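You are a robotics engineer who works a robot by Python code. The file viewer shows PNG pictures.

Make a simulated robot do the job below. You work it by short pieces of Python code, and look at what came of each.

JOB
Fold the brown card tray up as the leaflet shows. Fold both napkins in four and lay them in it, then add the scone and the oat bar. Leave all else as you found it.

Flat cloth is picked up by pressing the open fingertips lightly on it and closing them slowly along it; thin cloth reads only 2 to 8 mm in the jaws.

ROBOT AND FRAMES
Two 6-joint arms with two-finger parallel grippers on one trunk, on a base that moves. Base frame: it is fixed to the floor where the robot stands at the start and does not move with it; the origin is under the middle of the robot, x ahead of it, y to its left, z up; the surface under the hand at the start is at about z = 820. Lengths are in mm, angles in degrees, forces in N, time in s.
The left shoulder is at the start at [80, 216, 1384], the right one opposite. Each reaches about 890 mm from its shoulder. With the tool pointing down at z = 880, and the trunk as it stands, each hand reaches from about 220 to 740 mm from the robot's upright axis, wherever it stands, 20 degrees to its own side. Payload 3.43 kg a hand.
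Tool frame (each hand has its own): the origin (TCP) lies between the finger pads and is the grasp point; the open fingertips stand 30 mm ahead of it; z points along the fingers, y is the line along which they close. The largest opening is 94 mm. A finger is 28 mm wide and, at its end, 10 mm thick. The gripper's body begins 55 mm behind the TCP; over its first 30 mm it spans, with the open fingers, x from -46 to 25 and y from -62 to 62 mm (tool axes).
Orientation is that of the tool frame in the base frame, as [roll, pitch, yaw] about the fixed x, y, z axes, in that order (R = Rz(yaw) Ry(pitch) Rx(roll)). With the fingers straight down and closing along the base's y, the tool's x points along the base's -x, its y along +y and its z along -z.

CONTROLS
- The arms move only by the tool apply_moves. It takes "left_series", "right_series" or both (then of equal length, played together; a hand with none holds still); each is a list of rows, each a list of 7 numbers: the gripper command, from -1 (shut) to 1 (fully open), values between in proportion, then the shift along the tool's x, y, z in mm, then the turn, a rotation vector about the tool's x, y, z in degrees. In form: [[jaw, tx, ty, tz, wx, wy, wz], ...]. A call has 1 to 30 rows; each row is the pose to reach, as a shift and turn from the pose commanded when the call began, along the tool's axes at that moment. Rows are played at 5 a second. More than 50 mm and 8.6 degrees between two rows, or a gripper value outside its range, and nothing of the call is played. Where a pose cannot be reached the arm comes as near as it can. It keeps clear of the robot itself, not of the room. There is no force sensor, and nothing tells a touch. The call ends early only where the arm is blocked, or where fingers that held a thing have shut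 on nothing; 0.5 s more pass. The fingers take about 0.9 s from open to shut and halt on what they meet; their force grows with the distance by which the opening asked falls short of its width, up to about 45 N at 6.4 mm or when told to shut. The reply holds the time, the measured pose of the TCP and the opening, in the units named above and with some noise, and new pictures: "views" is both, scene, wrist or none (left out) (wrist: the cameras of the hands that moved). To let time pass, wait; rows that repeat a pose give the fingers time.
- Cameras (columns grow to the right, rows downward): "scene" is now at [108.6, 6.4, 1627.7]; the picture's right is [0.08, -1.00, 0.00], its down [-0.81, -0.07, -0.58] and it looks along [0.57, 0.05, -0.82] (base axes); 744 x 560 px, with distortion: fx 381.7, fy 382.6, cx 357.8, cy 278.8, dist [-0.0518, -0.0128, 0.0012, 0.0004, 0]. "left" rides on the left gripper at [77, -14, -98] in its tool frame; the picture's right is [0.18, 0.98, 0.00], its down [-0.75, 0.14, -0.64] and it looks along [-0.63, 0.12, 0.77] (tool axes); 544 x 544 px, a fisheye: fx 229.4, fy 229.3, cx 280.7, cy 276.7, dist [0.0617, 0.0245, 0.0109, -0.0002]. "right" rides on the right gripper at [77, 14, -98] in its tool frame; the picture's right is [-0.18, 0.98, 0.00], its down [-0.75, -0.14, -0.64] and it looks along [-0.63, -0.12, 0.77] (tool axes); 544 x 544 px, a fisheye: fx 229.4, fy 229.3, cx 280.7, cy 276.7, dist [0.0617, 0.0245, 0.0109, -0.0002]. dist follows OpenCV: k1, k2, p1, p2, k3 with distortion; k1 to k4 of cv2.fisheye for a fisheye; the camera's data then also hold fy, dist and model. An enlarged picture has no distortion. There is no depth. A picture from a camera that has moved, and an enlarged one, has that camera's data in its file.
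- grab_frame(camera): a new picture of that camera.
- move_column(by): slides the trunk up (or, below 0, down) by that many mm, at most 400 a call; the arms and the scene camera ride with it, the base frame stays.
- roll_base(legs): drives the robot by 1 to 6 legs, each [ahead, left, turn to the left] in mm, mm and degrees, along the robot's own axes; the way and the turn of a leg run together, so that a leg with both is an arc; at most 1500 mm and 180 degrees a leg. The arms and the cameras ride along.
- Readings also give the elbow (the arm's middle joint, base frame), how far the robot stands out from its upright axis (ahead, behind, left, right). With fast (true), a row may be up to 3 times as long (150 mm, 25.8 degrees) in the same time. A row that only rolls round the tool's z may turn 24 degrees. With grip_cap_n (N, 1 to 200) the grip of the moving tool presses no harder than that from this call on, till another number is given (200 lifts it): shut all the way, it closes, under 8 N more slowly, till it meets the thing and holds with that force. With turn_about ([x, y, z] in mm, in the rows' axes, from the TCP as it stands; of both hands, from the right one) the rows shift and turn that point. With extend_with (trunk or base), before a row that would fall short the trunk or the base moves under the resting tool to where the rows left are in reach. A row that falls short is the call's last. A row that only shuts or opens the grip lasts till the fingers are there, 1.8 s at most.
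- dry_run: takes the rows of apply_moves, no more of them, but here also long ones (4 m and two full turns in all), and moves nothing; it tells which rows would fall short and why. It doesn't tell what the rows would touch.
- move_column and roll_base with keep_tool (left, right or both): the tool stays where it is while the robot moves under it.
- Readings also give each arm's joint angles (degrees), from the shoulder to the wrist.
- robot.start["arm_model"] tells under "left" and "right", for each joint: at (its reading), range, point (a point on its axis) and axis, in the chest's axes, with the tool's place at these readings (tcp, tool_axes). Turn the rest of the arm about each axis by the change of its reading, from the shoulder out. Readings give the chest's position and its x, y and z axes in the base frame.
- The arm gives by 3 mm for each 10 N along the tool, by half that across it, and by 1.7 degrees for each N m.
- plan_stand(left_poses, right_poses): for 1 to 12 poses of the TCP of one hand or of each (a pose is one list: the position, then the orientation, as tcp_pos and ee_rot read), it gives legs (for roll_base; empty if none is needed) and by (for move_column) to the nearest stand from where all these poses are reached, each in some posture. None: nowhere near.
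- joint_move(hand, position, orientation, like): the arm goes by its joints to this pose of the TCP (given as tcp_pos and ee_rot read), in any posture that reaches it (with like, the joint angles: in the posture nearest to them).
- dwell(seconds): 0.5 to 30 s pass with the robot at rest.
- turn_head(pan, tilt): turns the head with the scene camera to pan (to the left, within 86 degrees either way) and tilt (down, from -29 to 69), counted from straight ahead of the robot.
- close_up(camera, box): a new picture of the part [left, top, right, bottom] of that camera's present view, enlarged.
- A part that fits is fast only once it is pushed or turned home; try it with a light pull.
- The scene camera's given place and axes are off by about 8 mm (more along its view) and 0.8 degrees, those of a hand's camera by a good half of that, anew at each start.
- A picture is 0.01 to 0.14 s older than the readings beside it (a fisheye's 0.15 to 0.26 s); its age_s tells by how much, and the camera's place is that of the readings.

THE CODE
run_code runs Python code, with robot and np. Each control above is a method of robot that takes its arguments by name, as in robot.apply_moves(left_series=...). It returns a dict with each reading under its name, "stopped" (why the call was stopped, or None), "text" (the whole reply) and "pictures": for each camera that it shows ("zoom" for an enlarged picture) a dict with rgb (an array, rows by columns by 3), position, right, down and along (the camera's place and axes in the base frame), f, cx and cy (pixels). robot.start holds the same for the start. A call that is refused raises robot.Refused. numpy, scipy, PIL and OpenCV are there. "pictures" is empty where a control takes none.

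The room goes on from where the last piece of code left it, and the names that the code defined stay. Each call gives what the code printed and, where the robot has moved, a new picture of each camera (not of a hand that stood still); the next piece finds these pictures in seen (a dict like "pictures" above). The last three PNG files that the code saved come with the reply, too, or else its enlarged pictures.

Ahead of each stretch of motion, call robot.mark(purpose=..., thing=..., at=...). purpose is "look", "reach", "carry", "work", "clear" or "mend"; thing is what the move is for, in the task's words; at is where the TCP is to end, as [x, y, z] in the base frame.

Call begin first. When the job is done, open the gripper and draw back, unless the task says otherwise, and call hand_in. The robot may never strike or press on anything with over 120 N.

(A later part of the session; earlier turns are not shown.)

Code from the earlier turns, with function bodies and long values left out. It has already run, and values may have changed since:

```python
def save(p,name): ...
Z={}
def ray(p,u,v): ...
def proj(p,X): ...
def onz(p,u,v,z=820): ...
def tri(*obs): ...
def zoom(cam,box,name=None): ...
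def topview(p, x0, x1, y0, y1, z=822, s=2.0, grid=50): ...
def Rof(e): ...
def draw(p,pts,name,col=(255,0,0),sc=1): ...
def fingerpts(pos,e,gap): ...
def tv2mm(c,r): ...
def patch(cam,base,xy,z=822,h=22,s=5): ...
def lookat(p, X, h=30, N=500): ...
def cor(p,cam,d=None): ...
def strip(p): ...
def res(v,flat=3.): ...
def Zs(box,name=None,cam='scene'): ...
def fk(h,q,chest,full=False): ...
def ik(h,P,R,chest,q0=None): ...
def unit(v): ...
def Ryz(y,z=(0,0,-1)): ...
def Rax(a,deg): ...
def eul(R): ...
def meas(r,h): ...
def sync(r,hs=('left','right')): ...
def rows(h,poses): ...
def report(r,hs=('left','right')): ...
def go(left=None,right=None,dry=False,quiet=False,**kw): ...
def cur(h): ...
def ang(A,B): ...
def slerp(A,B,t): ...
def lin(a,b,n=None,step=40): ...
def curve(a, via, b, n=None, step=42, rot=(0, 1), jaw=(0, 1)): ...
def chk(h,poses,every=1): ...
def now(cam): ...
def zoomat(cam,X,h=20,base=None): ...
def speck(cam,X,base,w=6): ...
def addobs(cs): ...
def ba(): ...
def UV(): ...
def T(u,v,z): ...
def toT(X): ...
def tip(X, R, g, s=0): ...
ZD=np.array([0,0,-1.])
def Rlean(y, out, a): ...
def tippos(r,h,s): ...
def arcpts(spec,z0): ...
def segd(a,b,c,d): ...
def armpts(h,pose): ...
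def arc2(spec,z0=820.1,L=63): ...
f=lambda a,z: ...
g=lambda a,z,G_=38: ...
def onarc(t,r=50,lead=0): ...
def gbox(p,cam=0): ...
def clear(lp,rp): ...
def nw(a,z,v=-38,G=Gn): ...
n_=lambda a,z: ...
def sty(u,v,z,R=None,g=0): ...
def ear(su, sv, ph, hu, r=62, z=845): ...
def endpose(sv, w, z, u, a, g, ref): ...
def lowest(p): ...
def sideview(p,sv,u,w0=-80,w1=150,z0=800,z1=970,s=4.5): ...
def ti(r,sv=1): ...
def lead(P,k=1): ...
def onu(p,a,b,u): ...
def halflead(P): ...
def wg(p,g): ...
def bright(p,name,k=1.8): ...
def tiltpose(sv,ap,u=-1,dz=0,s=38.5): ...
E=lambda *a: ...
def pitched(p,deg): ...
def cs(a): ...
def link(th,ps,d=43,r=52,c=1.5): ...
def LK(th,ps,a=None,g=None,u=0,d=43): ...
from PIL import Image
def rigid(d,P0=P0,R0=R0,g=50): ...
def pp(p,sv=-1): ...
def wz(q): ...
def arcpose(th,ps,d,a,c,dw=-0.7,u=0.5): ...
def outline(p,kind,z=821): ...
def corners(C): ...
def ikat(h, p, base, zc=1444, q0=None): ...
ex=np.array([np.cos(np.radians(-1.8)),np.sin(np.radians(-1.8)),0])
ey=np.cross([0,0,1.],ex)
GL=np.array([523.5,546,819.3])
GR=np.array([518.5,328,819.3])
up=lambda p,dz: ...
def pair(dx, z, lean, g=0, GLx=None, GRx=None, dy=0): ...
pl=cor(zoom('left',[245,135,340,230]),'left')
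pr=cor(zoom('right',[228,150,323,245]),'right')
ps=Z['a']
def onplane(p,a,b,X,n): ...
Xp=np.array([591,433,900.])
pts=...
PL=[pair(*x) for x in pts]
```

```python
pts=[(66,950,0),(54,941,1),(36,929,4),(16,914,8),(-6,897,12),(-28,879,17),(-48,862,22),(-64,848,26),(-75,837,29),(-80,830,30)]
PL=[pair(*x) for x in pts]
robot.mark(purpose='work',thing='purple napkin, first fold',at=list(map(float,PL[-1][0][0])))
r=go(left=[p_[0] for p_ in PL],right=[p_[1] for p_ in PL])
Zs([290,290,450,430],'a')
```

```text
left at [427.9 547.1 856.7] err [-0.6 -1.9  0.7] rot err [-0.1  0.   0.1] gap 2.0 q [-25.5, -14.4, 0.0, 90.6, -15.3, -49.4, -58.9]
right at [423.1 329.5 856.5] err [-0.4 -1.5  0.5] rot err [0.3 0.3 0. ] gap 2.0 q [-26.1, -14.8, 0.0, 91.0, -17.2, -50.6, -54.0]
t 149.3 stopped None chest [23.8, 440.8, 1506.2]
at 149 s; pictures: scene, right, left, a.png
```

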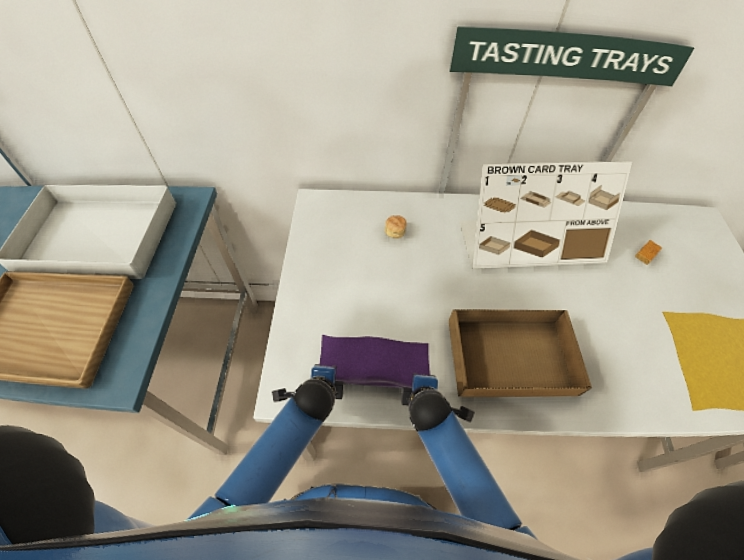

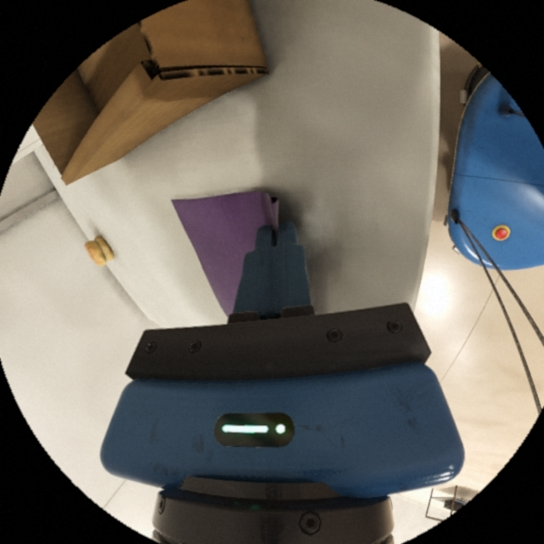

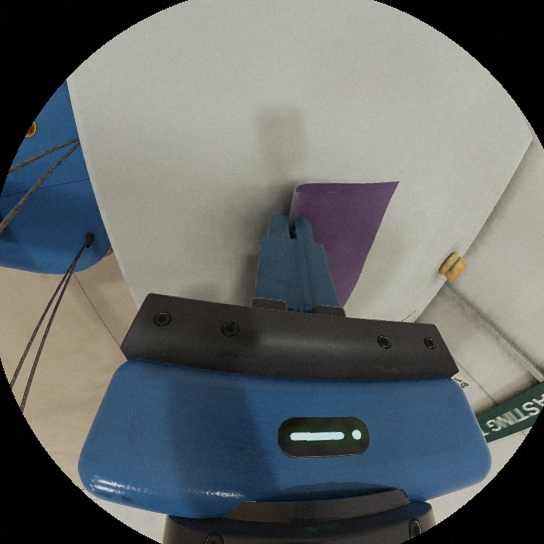

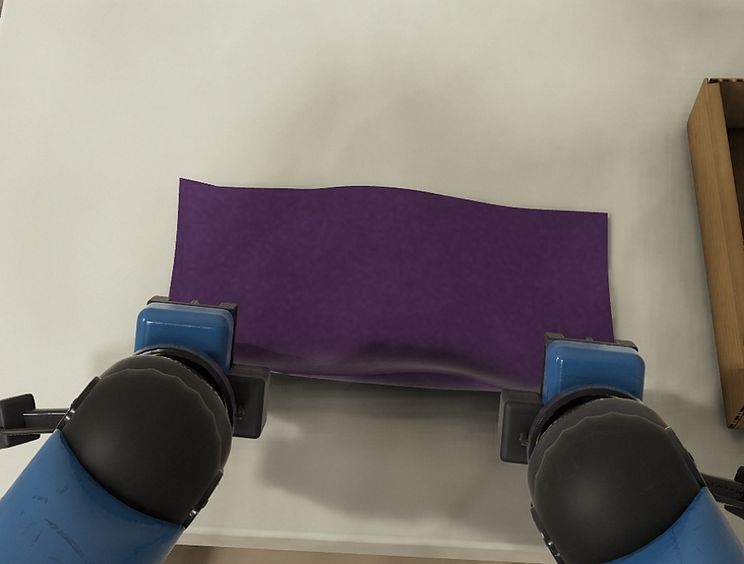

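```python
ps=Z['a'];Image.fromarray(topview(ps,380,620,270,610,822,3,25)).save('a.png')
p=zoom('left',[270,160,410,300]);bright(p,'b.png',1.8)
p=zoom('right',[160,160,300,300]);bright(p,'c.png',1.6)
def fpose(X,camdir,back=0,side=0,g=56,e=None):
    # fingertip centre X; camera toward camdir*ex; wrist leaning back (toward the robot) by 'back' and toward -y by 'side'
    e=ex if e is None else e;f=np.cross([0,0,1.],e)
    R=Ryz(-camdir*f)
    R=Rax(e,side)@Rax(f,-back)@R
    return tip(X,R,g)
t=fpose([455,438,828],-1,30,10);print(t[1])
for bn,bf in[(20,0),(25,0),(30,0),(35,0),(30,-8),(25,-10),(20,-15)]:
    for z in(822,950,1020):
        n=fpose([457,438,z+14*np.sin(np.radians(bn))],-1,bn);f=fpose([545,438,z],1,bf)
        print(bn,bf,z,'near L',clear(n,f),'near R',clear(f,n))
```

```text
[[-0.9  0.   0.5]
 [ 0.1  1.   0.1]
 [-0.5  0.2 -0.9]]
20 0 822 near L {'axes': 109, 'grip': 26, 'ik': (0.0, 0.0)} near R {'axes': 109, 'grip': 26, 'ik': (0.0, 0.0)}
20 0 950 near L {'axes': 76, 'grip': 26, 'ik': (0.0, 0.0)} near R {'axes': 73, 'grip': 26, 'ik': (0.0, 0.0)}
20 0 1020 near L {'axes': 71, 'grip': 26, 'ik': (0.0, 0.0)} near R {'axes': 68, 'grip': 26, 'ik': (0.0, 0.0)}
25 0 822 near L {'axes': 125, 'grip': 35, 'ik': (0.0, 0.0)} near R {'axes': 125, 'grip': 35, 'ik': (0.0, 0.0)}
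25 0 950 near L {'axes': 86, 'grip': 35, 'ik': (0.0, 0.0)} near R {'axes': 82, 'grip': 35, 'ik': (0.0, 0.0)}
25 0 1020 near L {'axes': 79, 'grip': 35, 'ik': (0.0, 0.0)} near R {'axes': 76, 'grip': 35, 'ik': (0.0, 0.0)}
30 0 822 near L {'axes': 142, 'grip': 44, 'ik': (0.0, 0.0)} near R {'axes': 141, 'grip': 44, 'ik': (0.0, 0.0)}
30 0 950 near L {'axes': 96, 'grip': 44, 'ik': (0.0, 0.0)} near R {'axes': 91, 'grip': 44, 'ik': (0.0, 0.0)}
30 0 1020 near L {'axes': 86, 'grip': 44, 'ik': (0.0, 0.0)} near R {'axes': 83, 'grip': 44, 'ik': (0.0, 0.0)}
35 0 822 near L {'axes': 160, 'grip': 52, 'ik': (0.0, 0.0)} near R {'axes': 158, 'grip': 52, 'ik': (0.0, 0.0)}
35 0 950 near L {'axes': 106, 'grip': 52, 'ik': (0.0, 0.0)} near R {'axes': 101, 'grip': 52, 'ik': (0.0, 0.0)}
35 0 1020 near L {'axes': 94, 'grip': 52, 'ik': (0.0, 0.0)} near R {'axes': 90, 'grip': 52, 'ik': (0.0, 0.0)}
30 -8 822 near L {'axes': 171, 'grip': 58, 'ik': (0.0, 3.5)} near R {'axes': 171, 'grip': 58, 'ik': (5.4, 0.0)}
30 -8 950 near L {'axes': 107, 'grip': 58, 'ik': (0.0, 0.0)} near R {'axes': 103, 'grip': 58, 'ik': (0.0, 0.0)}
30 -8 1020 near L {'axes': 96, 'grip': 58, 'ik': (0.0, 0.0)} near R {'axes': 92, 'grip': 58, 'ik': (0.0, 0.0)}
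25 -10 822 near L {'axes': 166, 'grip': 52, 'ik': (0.0, 8.6)} near R {'axes': 166, 'grip': 52, 'ik': (10.5, 0.0)}
25 -10 950 near L {'axes': 100, 'grip': 52, 'ik': (0.0, 0.0)} near R {'axes': 96, 'grip': 52, 'ik': (0.0, 0.0)}
25 -10 1020 near L {'axes': 91, 'grip': 52, 'ik': (0.0, 0.0)} near R {'axes': 87, 'grip': 52, 'ik': (0.0, 0.0)}
20 -15 822 near L {'axes': 161, 'grip': 51, 'ik': (0.0, 21.5)} near R {'axes': 158, 'grip': 51, 'ik': (23.7, 0.0)}
20 -15 950 near L {'axes': 98, 'grip': 51, 'ik': (0.0, 0.0)} near R {'axes': 94, 'grip': 51, 'ik': (0.0, 0.0)}
20 -15 1020 near L {'axes': 90, 'grip': 51, 'ik': (0.0, 0.0)} near R {'axes': 85, 'grip': 51, 'ik': (0.0, 0.0)}
at 149 s; pictures: a.png, b.png, c.png
```

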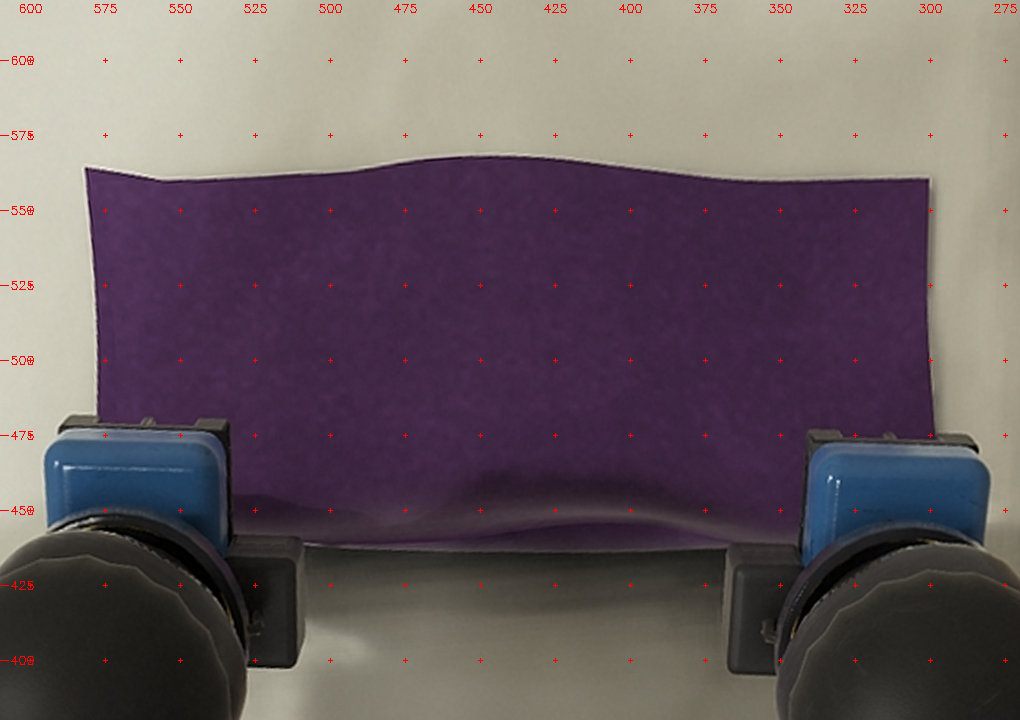

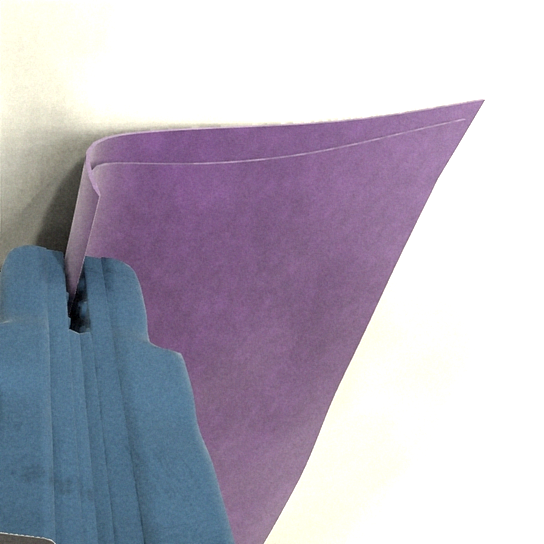

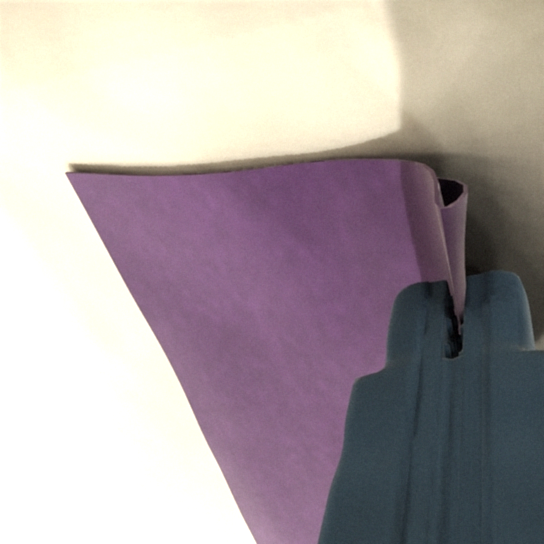

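```python
def back(p,d,dz=0,g=None): return (p[0]-p[1][:,2]*d+[0,0,dz],p[1],p[2] if g is None else g)
ex=np.array([np.cos(np.radians(-0.8)),np.sin(np.radians(-0.8)),0]);ey=np.cross([0,0,1.],ex)
Lc=cur('left');Rc=cur('right')
yc=439+1.5
fL=fpose([540,yc-0.5,822],1,0);nR=fpose([461,yc+0.5,828],-1,27)
L0=[back(Lc,0,2,18),back(Lc,12,4,22)];R0=[back(Rc,0,2,18),back(Rc,12,4,22)]
Lp=L0+curve(L0[-1],[L0[-1][0]+[-5,0,30],np.array([525,520,900]),fL[0]+[0,0,45]],up(fL,22),13,rot=(0,.97),jaw=(.2,.9))
Rp=R0+curve(R0[-1],[R0[-1][0]+[-10,0,30],np.array([425,380,895]),nR[0]+[-10,0,40]],up(nR,22),13,rot=(0,.97),jaw=(.2,.9))
chk('left',Lp);chk('right',Rp)
for a,b in zip(Lp,Rp): print(clear(a,b),round(gbox(a,-14)[:,2].min()),round(gbox(b,14)[:,2].min()))
print(clear(fL,nR))
```

```text
left n 15 worst 0.0 min [ -26.4  -16.2    0.    49.8  -15.1  -78.1 -154.4] max [-17.6  25.5   0.   99.6   2.4 -49.5 -59.6]
right n 15 worst 0.0 min [-41.8 -17.5   0.   83.7 -20.3 -65.2 -53.3] max [-26.7  -2.1   0.  100.5 -17.4 -50.8  48.1]
{'axes': 218, 'grip': 122, 'ik': (0.0, 0.0)} 822 822
{'axes': 218, 'grip': 122, 'ik': (0.0, 0.0)} 833 833
{'axes': 221, 'grip': 122, 'ik': (0.0, 0.0)} 843 839
{'axes': 223, 'grip': 120, 'ik': (0.0, 0.0)} 855 847
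{'axes': 217, 'grip': 112, 'ik': (0.0, 0.0)} 860 856
{'axes': 206, 'grip': 98, 'ik': (0.0, 0.0)} 862 858
{'axes': 196, 'grip': 86, 'ik': (0.0, 0.0)} 862 856
{'axes': 186, 'grip': 76, 'ik': (0.0, 0.0)} 862 855
{'axes': 175, 'grip': 66, 'ik': (0.0, 0.0)} 862 854
{'axes': 164, 'grip': 55, 'ik': (0.0, 0.0)} 862 854
{'axes': 144, 'grip': 44, 'ik': (0.0, 0.0)} 863 855
{'axes': 125, 'grip': 35, 'ik': (0.0, 0.0)} 863 855
{'axes': 113, 'grip': 32, 'ik': (0.0, 0.0)} 861 854
{'axes': 111, 'grip': 31, 'ik': (0.0, 0.0)} 853 848
{'axes': 113, 'grip': 29, 'ik': (0.0, 0.0)} 844 844
{'axes': 124, 'grip': 29, 'ik': (0.0, 0.0)}
at 149 s; pictures: none, as the robot has not moved
```

```python
robot.mark(purpose='reach',thing='purple napkin, middle of the half-folded strip',at=list(map(float,fL[0])))
r=go(left=Lp,right=Rp)
ps=Zs([290,290,450,430],'s');pl=cor(now('left'),'left');pr=cor(now('right'),'right')
Image.fromarray(np.vstack([topview(q_,390,600,270,610,823,2.5,25) for q_ in(ps,pl,pr)])).save('a.png')
```

```text
left at [539.7 439.2 874.2] err [-0.3 -0.8  0.2] rot err [-0.  -0.2 -0.2] gap 56.0 q [-26.5, 25.3, 0.0, 50.3, -0.1, -75.4, -154.4]
right at [447.  439.5 876.9] err [-0.4 -1.7  0.2] rot err [ 0.1  0.1 -0.1] gap 56.1 q [-40.7, -2.4, 0.0, 84.1, -19.7, -62.3, 47.7]
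t 152.9 stopped None chest [23.8, 441.0, 1506.2]
at 153 s; pictures: scene, right, left, s.png, a.png
```

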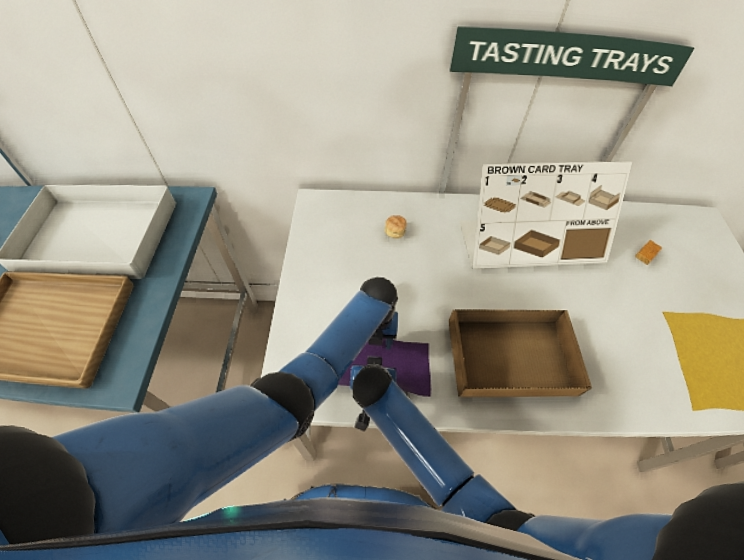

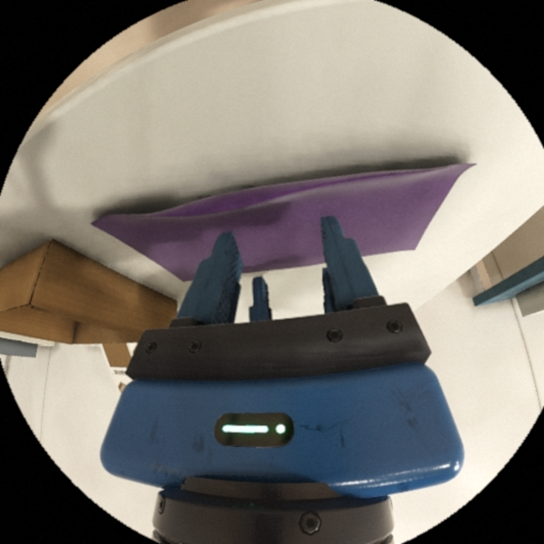

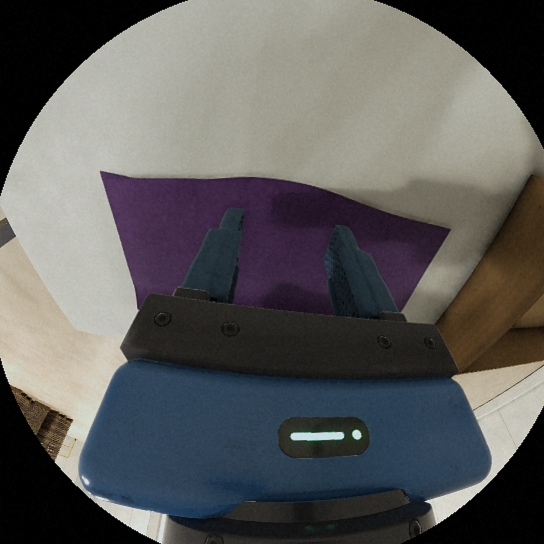

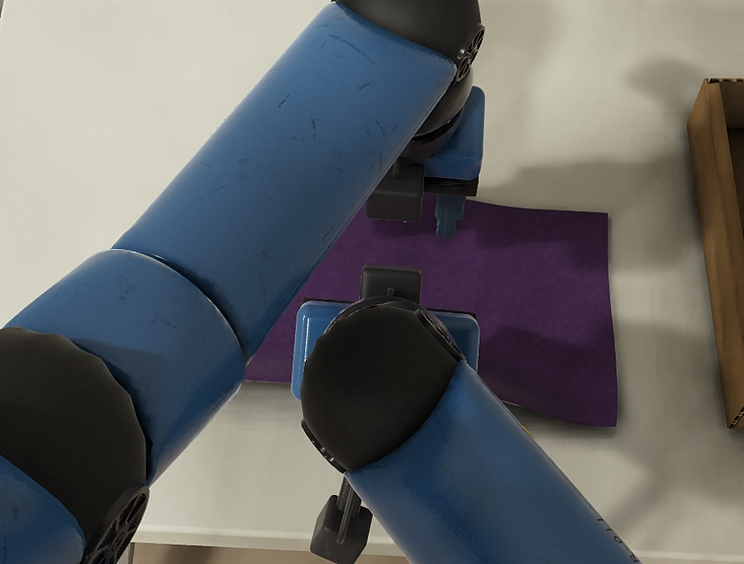

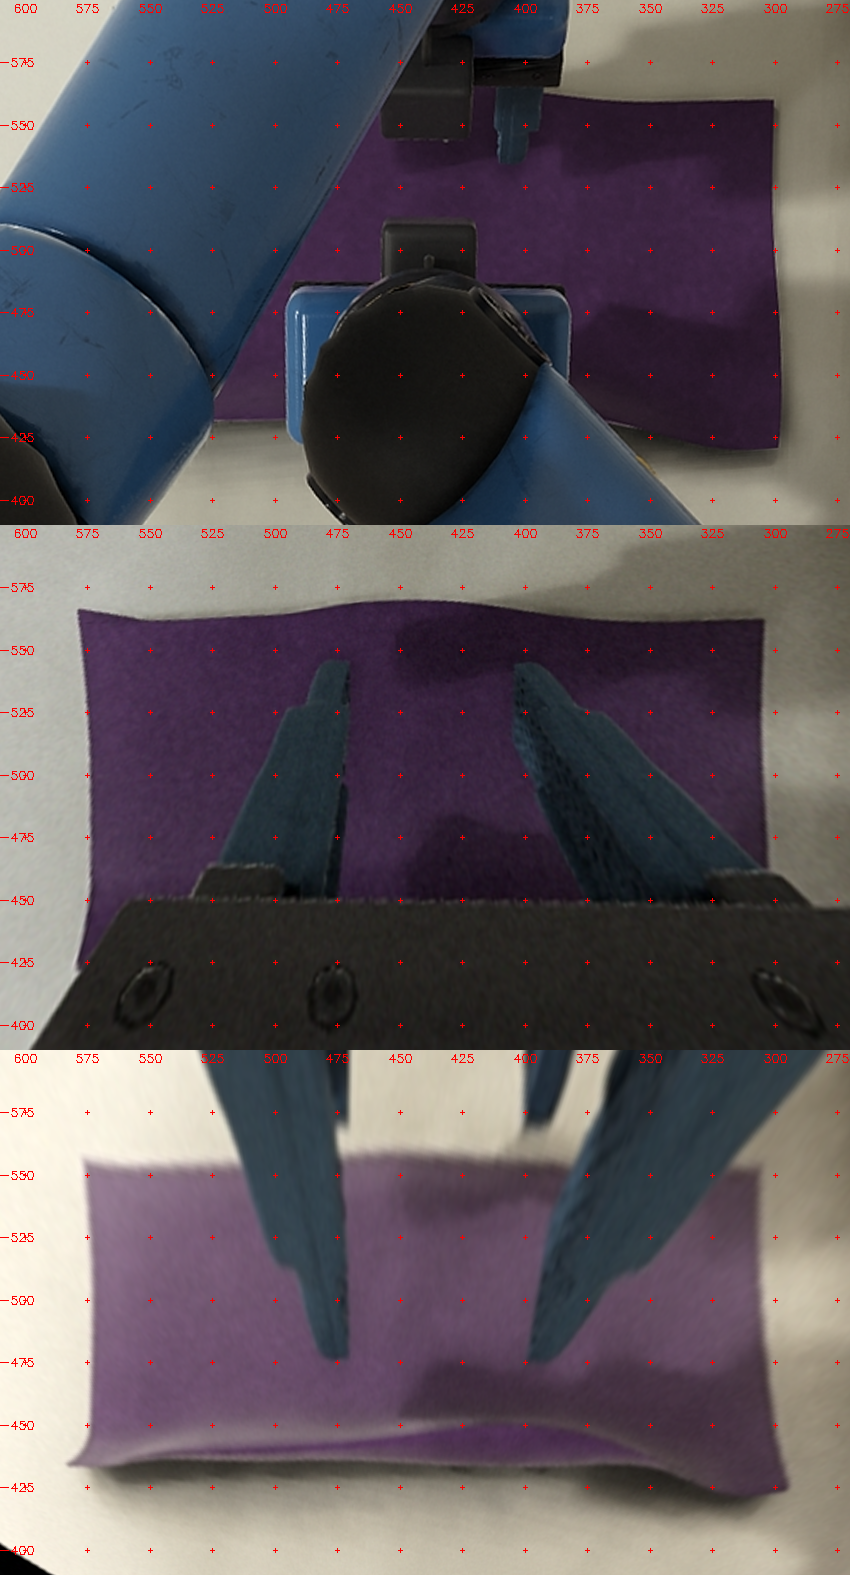

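```python
p=zoom('right',[85,110,300,325]);bright(p,'a.png',1.6)
p=zoom('right',[280,80,490,290]);bright(p,'b.png',1.6)
```

```text
at 153 s; pictures: a.png, b.png
```

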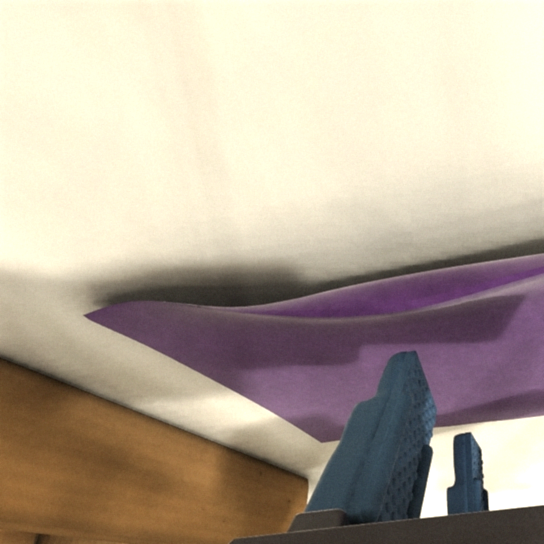

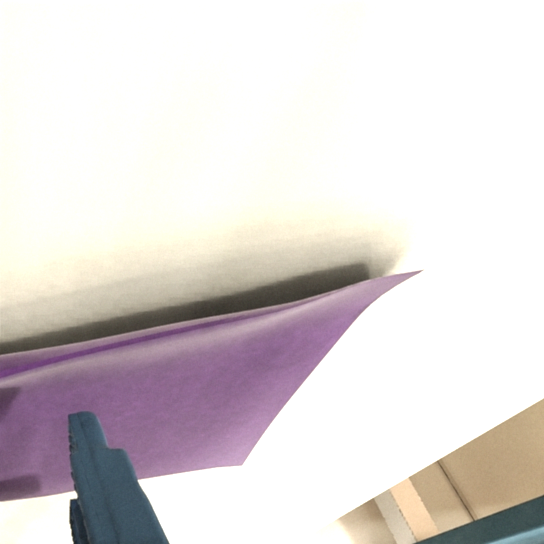

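```python
fL=fpose([538,440.3,820.4],1,0);nR=fpose([463,441.3,824.5],-1,27)
r=go(left=[up(fL,10),up(fL,3),fL],right=[up(nR,11),up(nR,3),nR])
```

```text
left at [537.6 438.6 852. ] err [-0.4 -1.7  1.6] rot err [-0.  -0.4 -0.1] gap 56.0 q [-26.6, 27.6, 0.0, 41.9, -0.1, -69.2, -154.2]
right at [449.4 440.7 854.6] err [ 0.  -0.8  3.4] rot err [ 0.1 -0.1  0. ] gap 56.1 q [-40.6, -0.8, 0.0, 77.9, -20.7, -57.9, 49.4]
t 153.9 stopped None chest [22.1, 440.4, 1506.4]
at 154 s; pictures: scene, right, left
```

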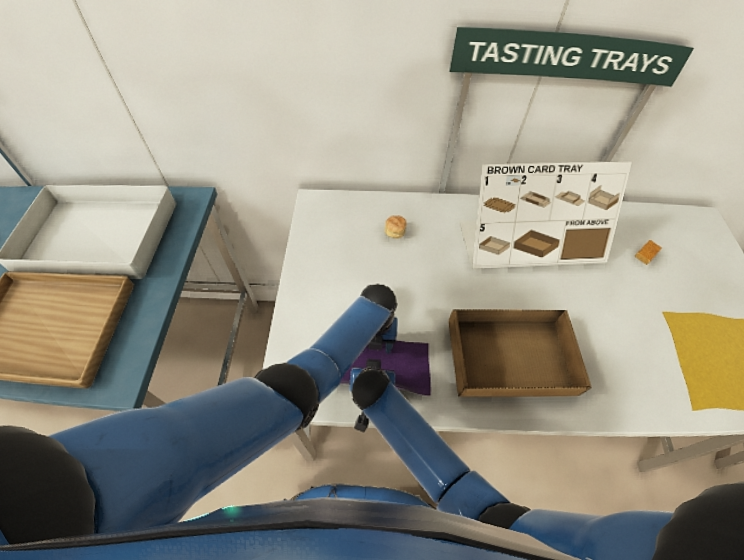

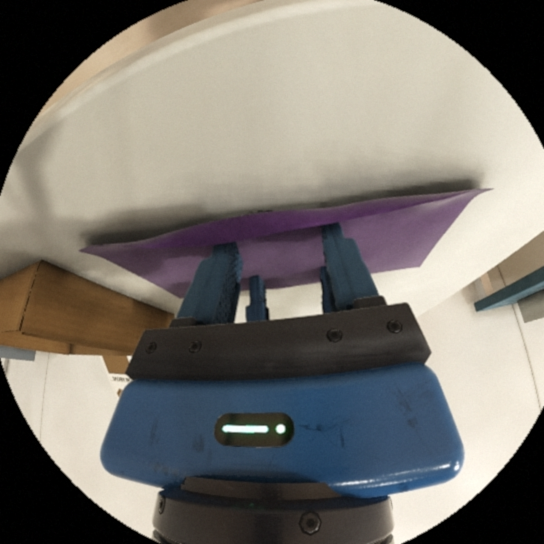

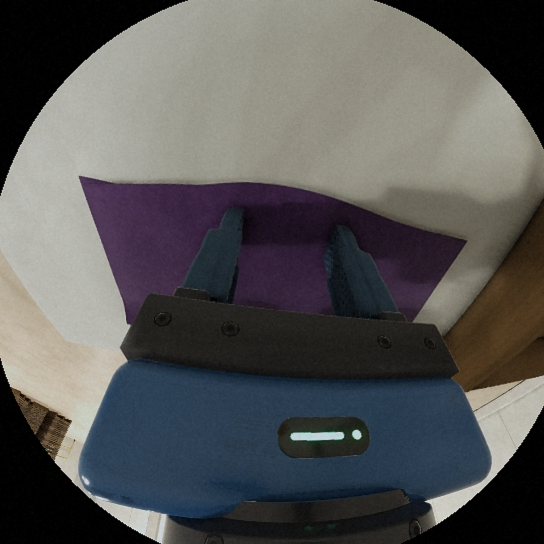

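```python
nR=up(nR,0.8)
gs=[48,40,32,24,16,8,0]
robot.mark(purpose='work',thing='purple napkin, pinch for the second fold',at=list(map(float,fL[0])))
r=go(left=[wg(fL,g) for g in gs],right=[wg(nR,g) for g in gs])
Zs([290,290,450,430],'a')
p=zoom('left',[170,110,410,350]);bright(p,'b.png',1.8)
p=zoom('right',[150,110,390,350]);bright(p,'c.png',1.6)
```

```text
left at [537.7 438.8 852. ] err [-0.3 -1.5  1.6] rot err [-0.  -0.2 -0. ] gap 2.0 q [-26.6, 27.5, 0.0, 42.2, -0.1, -69.5, -154.2]
right at [449.8 440.6 854.8] err [ 0.4 -0.9  2.8] rot err [ 0.3 -0.1  0. ] gap 6.6 q [-40.5, -0.9, 0.0, 78.2, -20.5, -57.9, 49.3]
t 163.1 stopped None chest [23.1, 440.8, 1506.2]
at 163 s; pictures: scene, right, left, a.png, b.png, c.png
```

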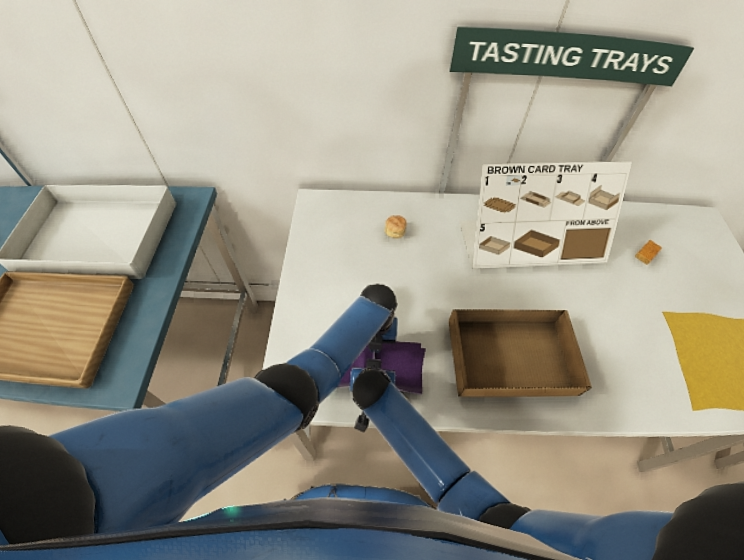

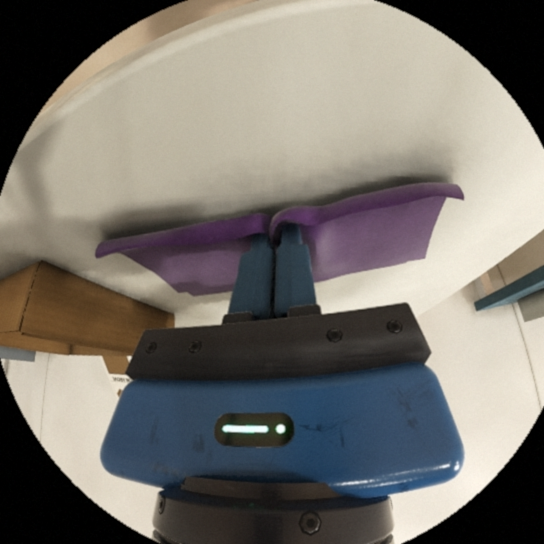

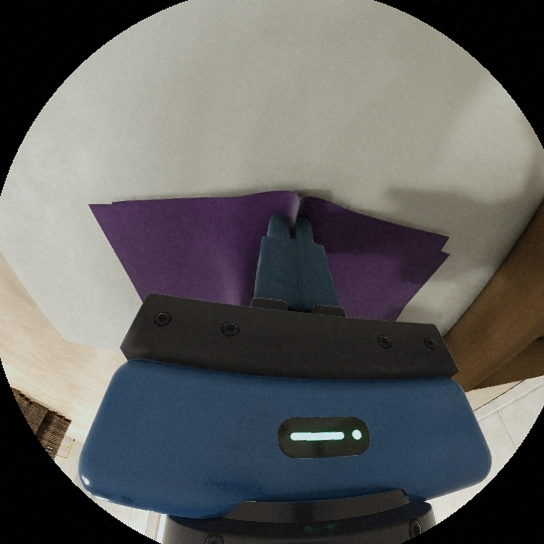

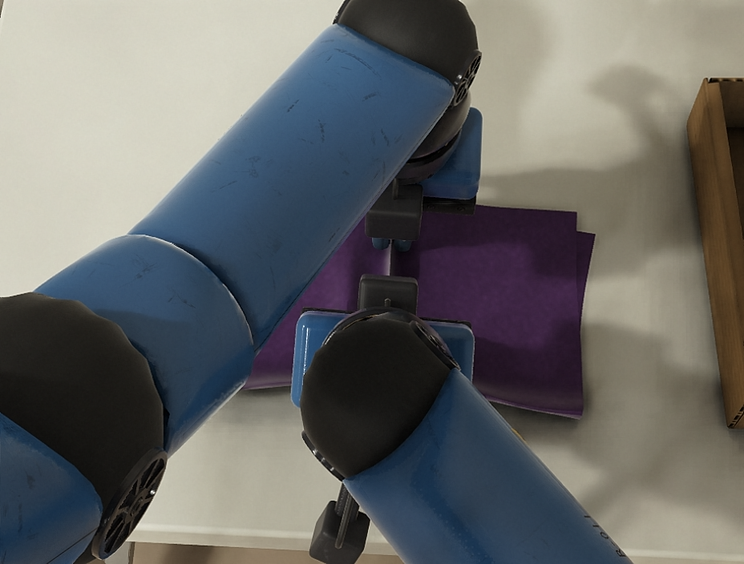

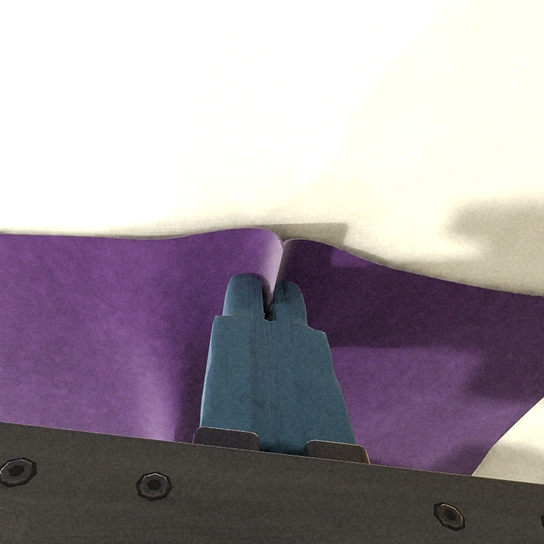

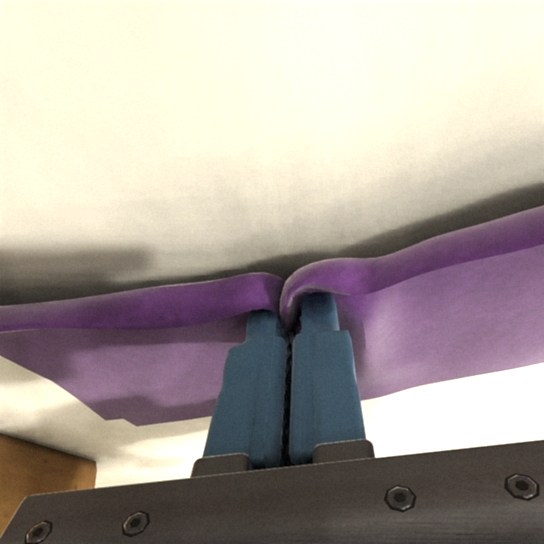

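```python
C0=np.array([500.,440.8,822.])
BL=wg(fL,0);BR=wg(nR,0)
def duo(dx,dy,z,yaw,lean=0):
    # rigid move of both hands: ridge centre to C0+(dx,dy), height z, turned by yaw; lean about the ridge
    Rz=Rax([0,0,1.],yaw);Rr=Rz@Rax(ex,lean);c=np.array([C0[0]+dx,C0[1]+dy,z])
    return [(c+Rr@(p_[0]-C0),Rr@p_[1],0) for p_ in(BL,BR)]
for z,yaws in[(850,(0,5,10)),(880,(0,10,15)),(920,(10,20,30)),(955,(20,30,40)),(1025,(40,60,90))]:
    for yaw in yaws:
        a,b=duo((z-822)*.3,-(z-822)*.15,z,yaw);print(z,yaw,clear(a,b))
```

```text
850 0 {'axes': 112, 'grip': 26, 'ik': (0.0, 0.0)}
850 5 {'axes': 119, 'grip': 26, 'ik': (0.0, 0.0)}
850 10 {'axes': 127, 'grip': 26, 'ik': (0.0, 0.0)}
880 0 {'axes': 102, 'grip': 26, 'ik': (0.0, 0.0)}
880 10 {'axes': 120, 'grip': 26, 'ik': (0.0, 0.0)}
880 15 {'axes': 129, 'grip': 26, 'ik': (0.0, 0.0)}
920 10 {'axes': 113, 'grip': 26, 'ik': (0.0, 0.0)}
920 20 {'axes': 133, 'grip': 26, 'ik': (0.0, 0.0)}
920 30 {'axes': 134, 'grip': 26, 'ik': (0.0, 0.0)}
955 20 {'axes': 129, 'grip': 26, 'ik': (0.0, 0.0)}
955 30 {'axes': 134, 'grip': 26, 'ik': (0.0, 0.0)}
955 40 {'axes': 134, 'grip': 26, 'ik': (0.0, 0.0)}
1025 40 {'axes': 134, 'grip': 26, 'ik': (0.0, 0.0)}
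1025 60 {'axes': 134, 'grip': 26, 'ik': (0.0, 0.0)}
1025 90 {'axes': 134, 'grip': 26, 'ik': (0.0, 0.0)}
at 163 s; pictures: none, as the robot has not moved
```

```python
PL=[duo(*x) for x in[(0,0,828,0),(2,0,842,3),(6,-2,860,7),(10,-4,875,10),(12,-5,882,11)]]
robot.mark(purpose='work',thing='purple napkin, second fold',at=list(map(float,PL[-1][0][0])))
r=go(left=[p_[0] for p_ in PL],right=[p_[1] for p_ in PL])
Zs([290,290,450,430],'a')
p=zoom('left',[150,80,430,360]);bright(p,'b.png',1.8)
p=zoom('right',[130,90,410,370]);bright(p,'c.png',1.6)
```

```text
left at [548.8 441.1 910.1] err [-0.6 -1.5 -0.3] rot err [ 0.4 -0.1 -0.2] gap 2.0 q [-26.0, 24.5, 0.0, 58.4, -0.4, -82.9, -144.0]
right at [462.5 424.8 912. ] err [ 0.3 -2.  -0. ] rot err [ 0.2  0.2 -0.1] gap 2.1 q [-34.3, -4.6, 0.0, 92.8, -11.6, -63.8, 27.0]
t 164.6 stopped None chest [24.1, 440.8, 1506.2]
at 165 s; pictures: scene, right, left, a.png, b.png, c.png
```

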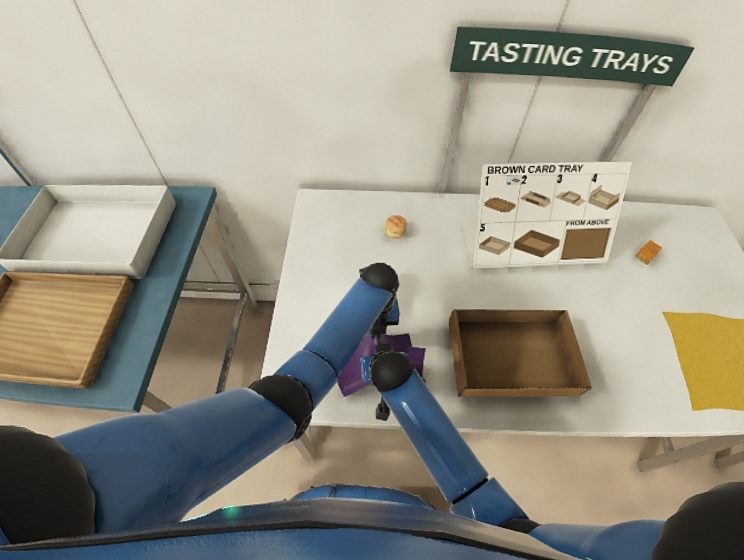

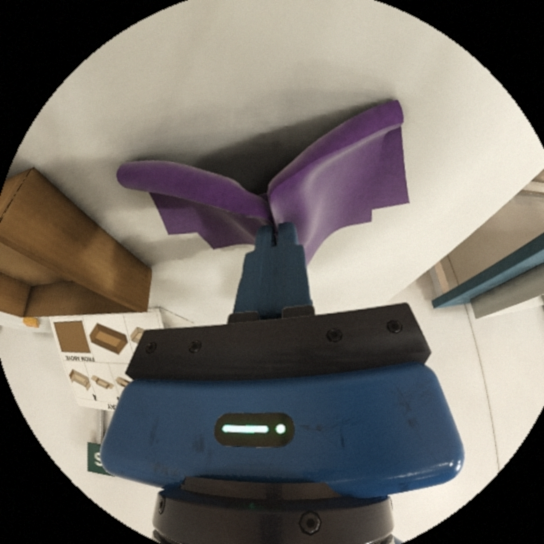

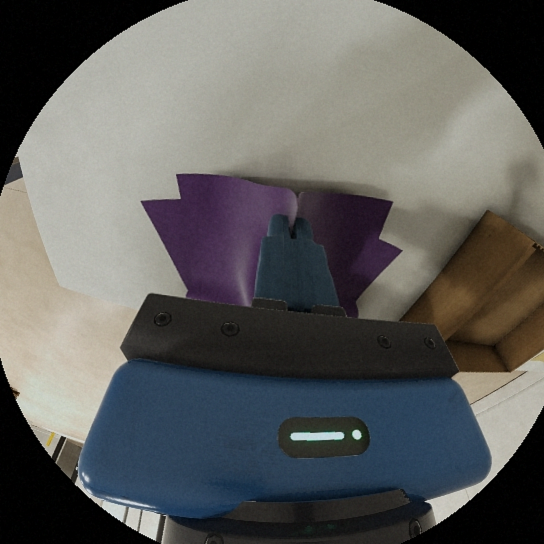

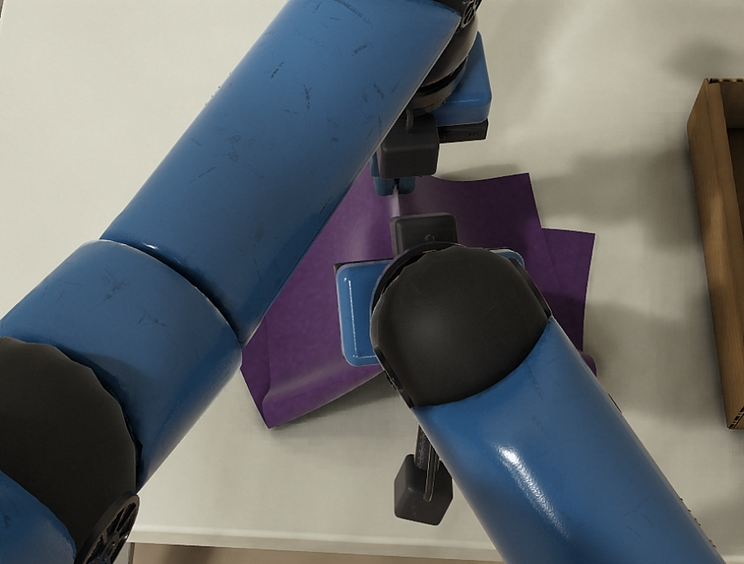

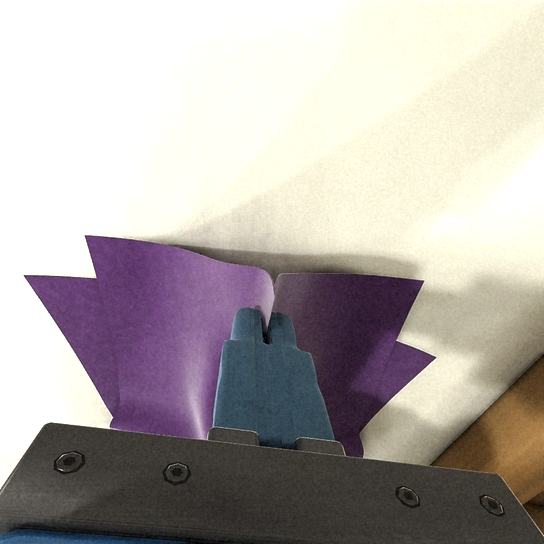

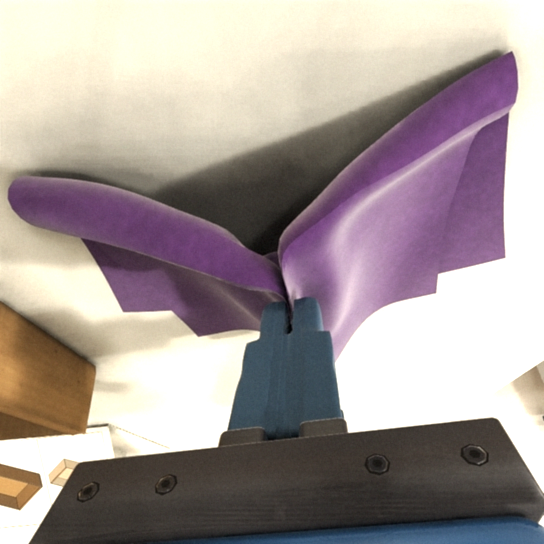

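```python
PL=[duo(*x) for x in[(9,-4,872,9),(5,-3,858,6),(1,-2,844,3),(-1,-1,833,0.5),(-1,-1,826,0)]]
robot.mark(purpose='mend',thing='purple napkin, laid back flat',at=list(map(float,PL[-1][0][0])))
r=go(left=[p_[0] for p_ in PL],right=[p_[1] for p_ in PL])
Zs([290,290,450,430],'a')
p=zoom('left',[80,60,480,460]);bright(p,'b.png',1.8)
p=zoom('right',[80,60,480,460]);bright(p,'c.png',1.6)
```

```text
left at [536.  438.1 855.5] err [-1.  -1.2  1.1] rot err [-0.  -0.1  0.1] gap 2.0 q [-26.7, 26.9, 0.0, 43.9, -0.1, -70.7, -154.0]
right at [448.4 439.8 861.3] err [ 0.  -0.7  5.3] rot err [ 0.1 -0.2  0.2] gap 2.1 q [-40.6, -1.5, 0.0, 79.9, -20.4, -58.9, 48.7]
t 166.2 stopped None chest [22.6, 440.3, 1506.3]
at 166 s; pictures: scene, right, left, a.png, b.png, c.png
```

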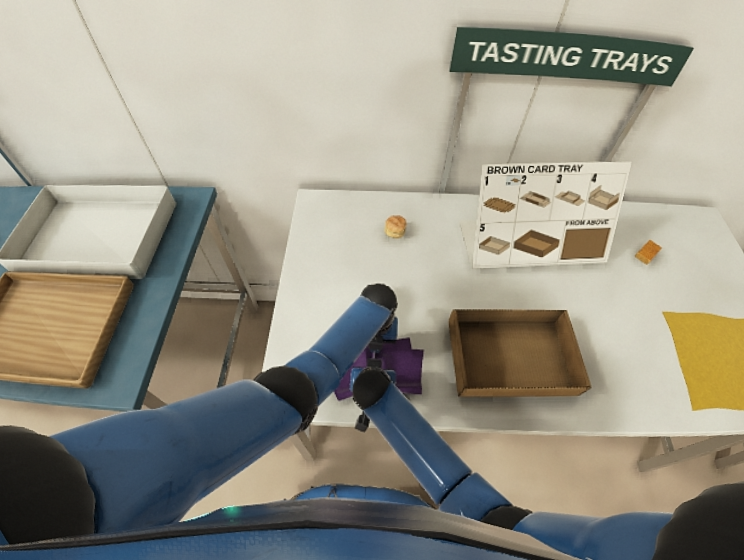

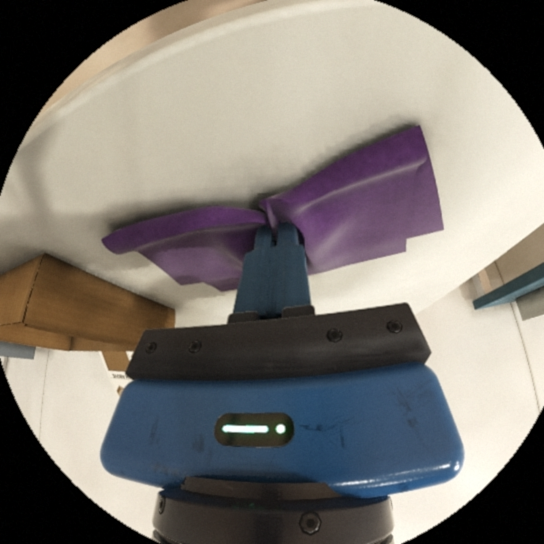

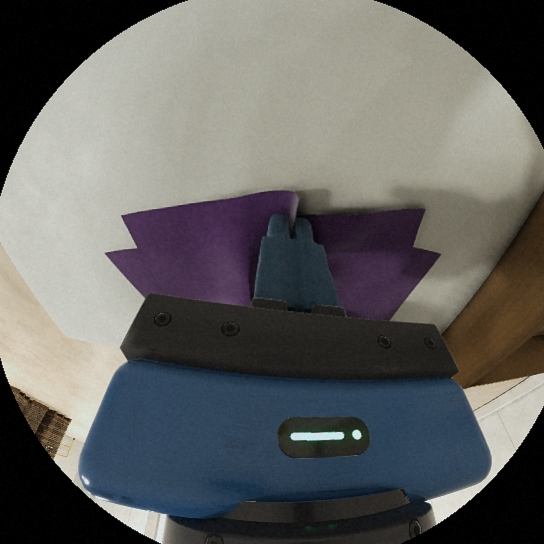

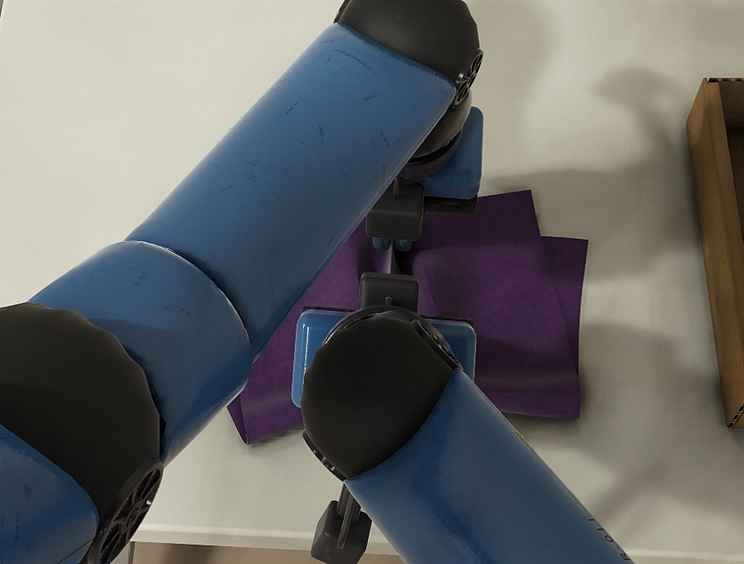

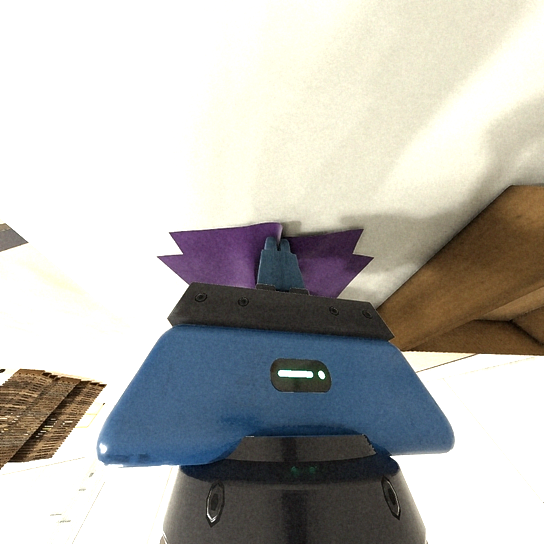

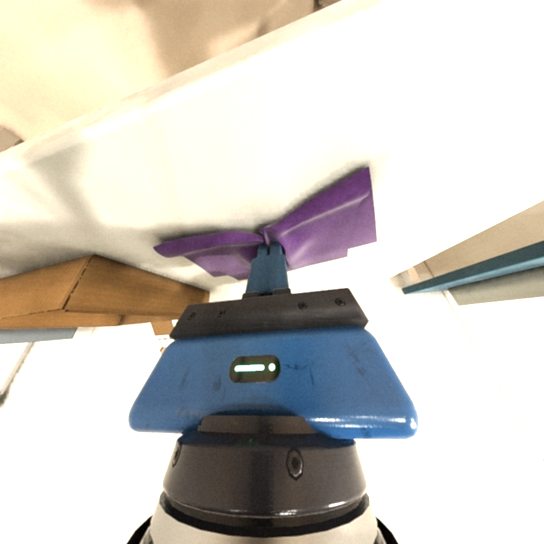

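```python
Lc=cur('left');Rc=cur('right')
hL=tip([540,545,875],Ryz(ex),44);hR=tip([545,335,875],Ryz(-ex),44)
L0=[back(Lc,3,0,24),back(Lc,16,0,30)];R0=[back(Rc,0,7,24),back(Rc,10,12,30)]
Lp=L0+curve(L0[-1],[L0[-1][0]+[0,5,35]],hL,12,rot=(0,1),jaw=(0,.6))
Rp=R0+curve(R0[-1],[R0[-1][0]+[-5,-10,32],np.array([470,360,908])],hR,12,rot=(0,1),jaw=(0,.6))
chk('left',Lp);chk('right',Rp)
cl=[clear(a,b) for a,b in zip(Lp,Rp)];print(min(c['axes'] for c in cl),min(c['grip'] for c in cl))
robot.mark(purpose='mend',thing='purple napkin, hem corners',at=list(map(float,hL[0])))
r=go(left=Lp,right=Rp)
ps=Zs([290,290,450,430],'s');pl=cor(now('left'),'left');pr=cor(now('right'),'right')
Image.fromarray(np.vstack([topview(q_,370,620,270,610,823,2.2,25) for q_ in(ps,pl,pr)])).save('a.png')
```

```text
left n 14 worst 0.0 min [ -26.5   16.3    0.    44.1    0.   -86.  -154.3] max [-14.2  26.9   0.   69.6   0.1 -71.1 -76.6]
right n 14 worst 0.0 min [-41.2  -4.5   0.   68.4 -20.4 -85.6 -75.2] max [-14.   17.2   0.   93.6   2.3 -59.6  48.9]
107 24
left at [540.  544.6 905.1] err [ 0.  -0.4  0.1] rot err [ 0.3 -0.   0.1] gap 43.4 q [-14.5, 16.0, 0.0, 70.2, -0.3, -86.3, -76.1]
right at [544.9 333.5 904.5] err [-0.1 -1.5 -0.5] rot err [-0.1  0.  -0. ] gap 42.1 q [-13.8, 16.8, 0.0, 69.0, -0.1, -85.8, -75.4]
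t 170.1 stopped None chest [24.4, 440.9, 1506.2]
at 170 s; pictures: scene, right, left, s.png, a.png
```

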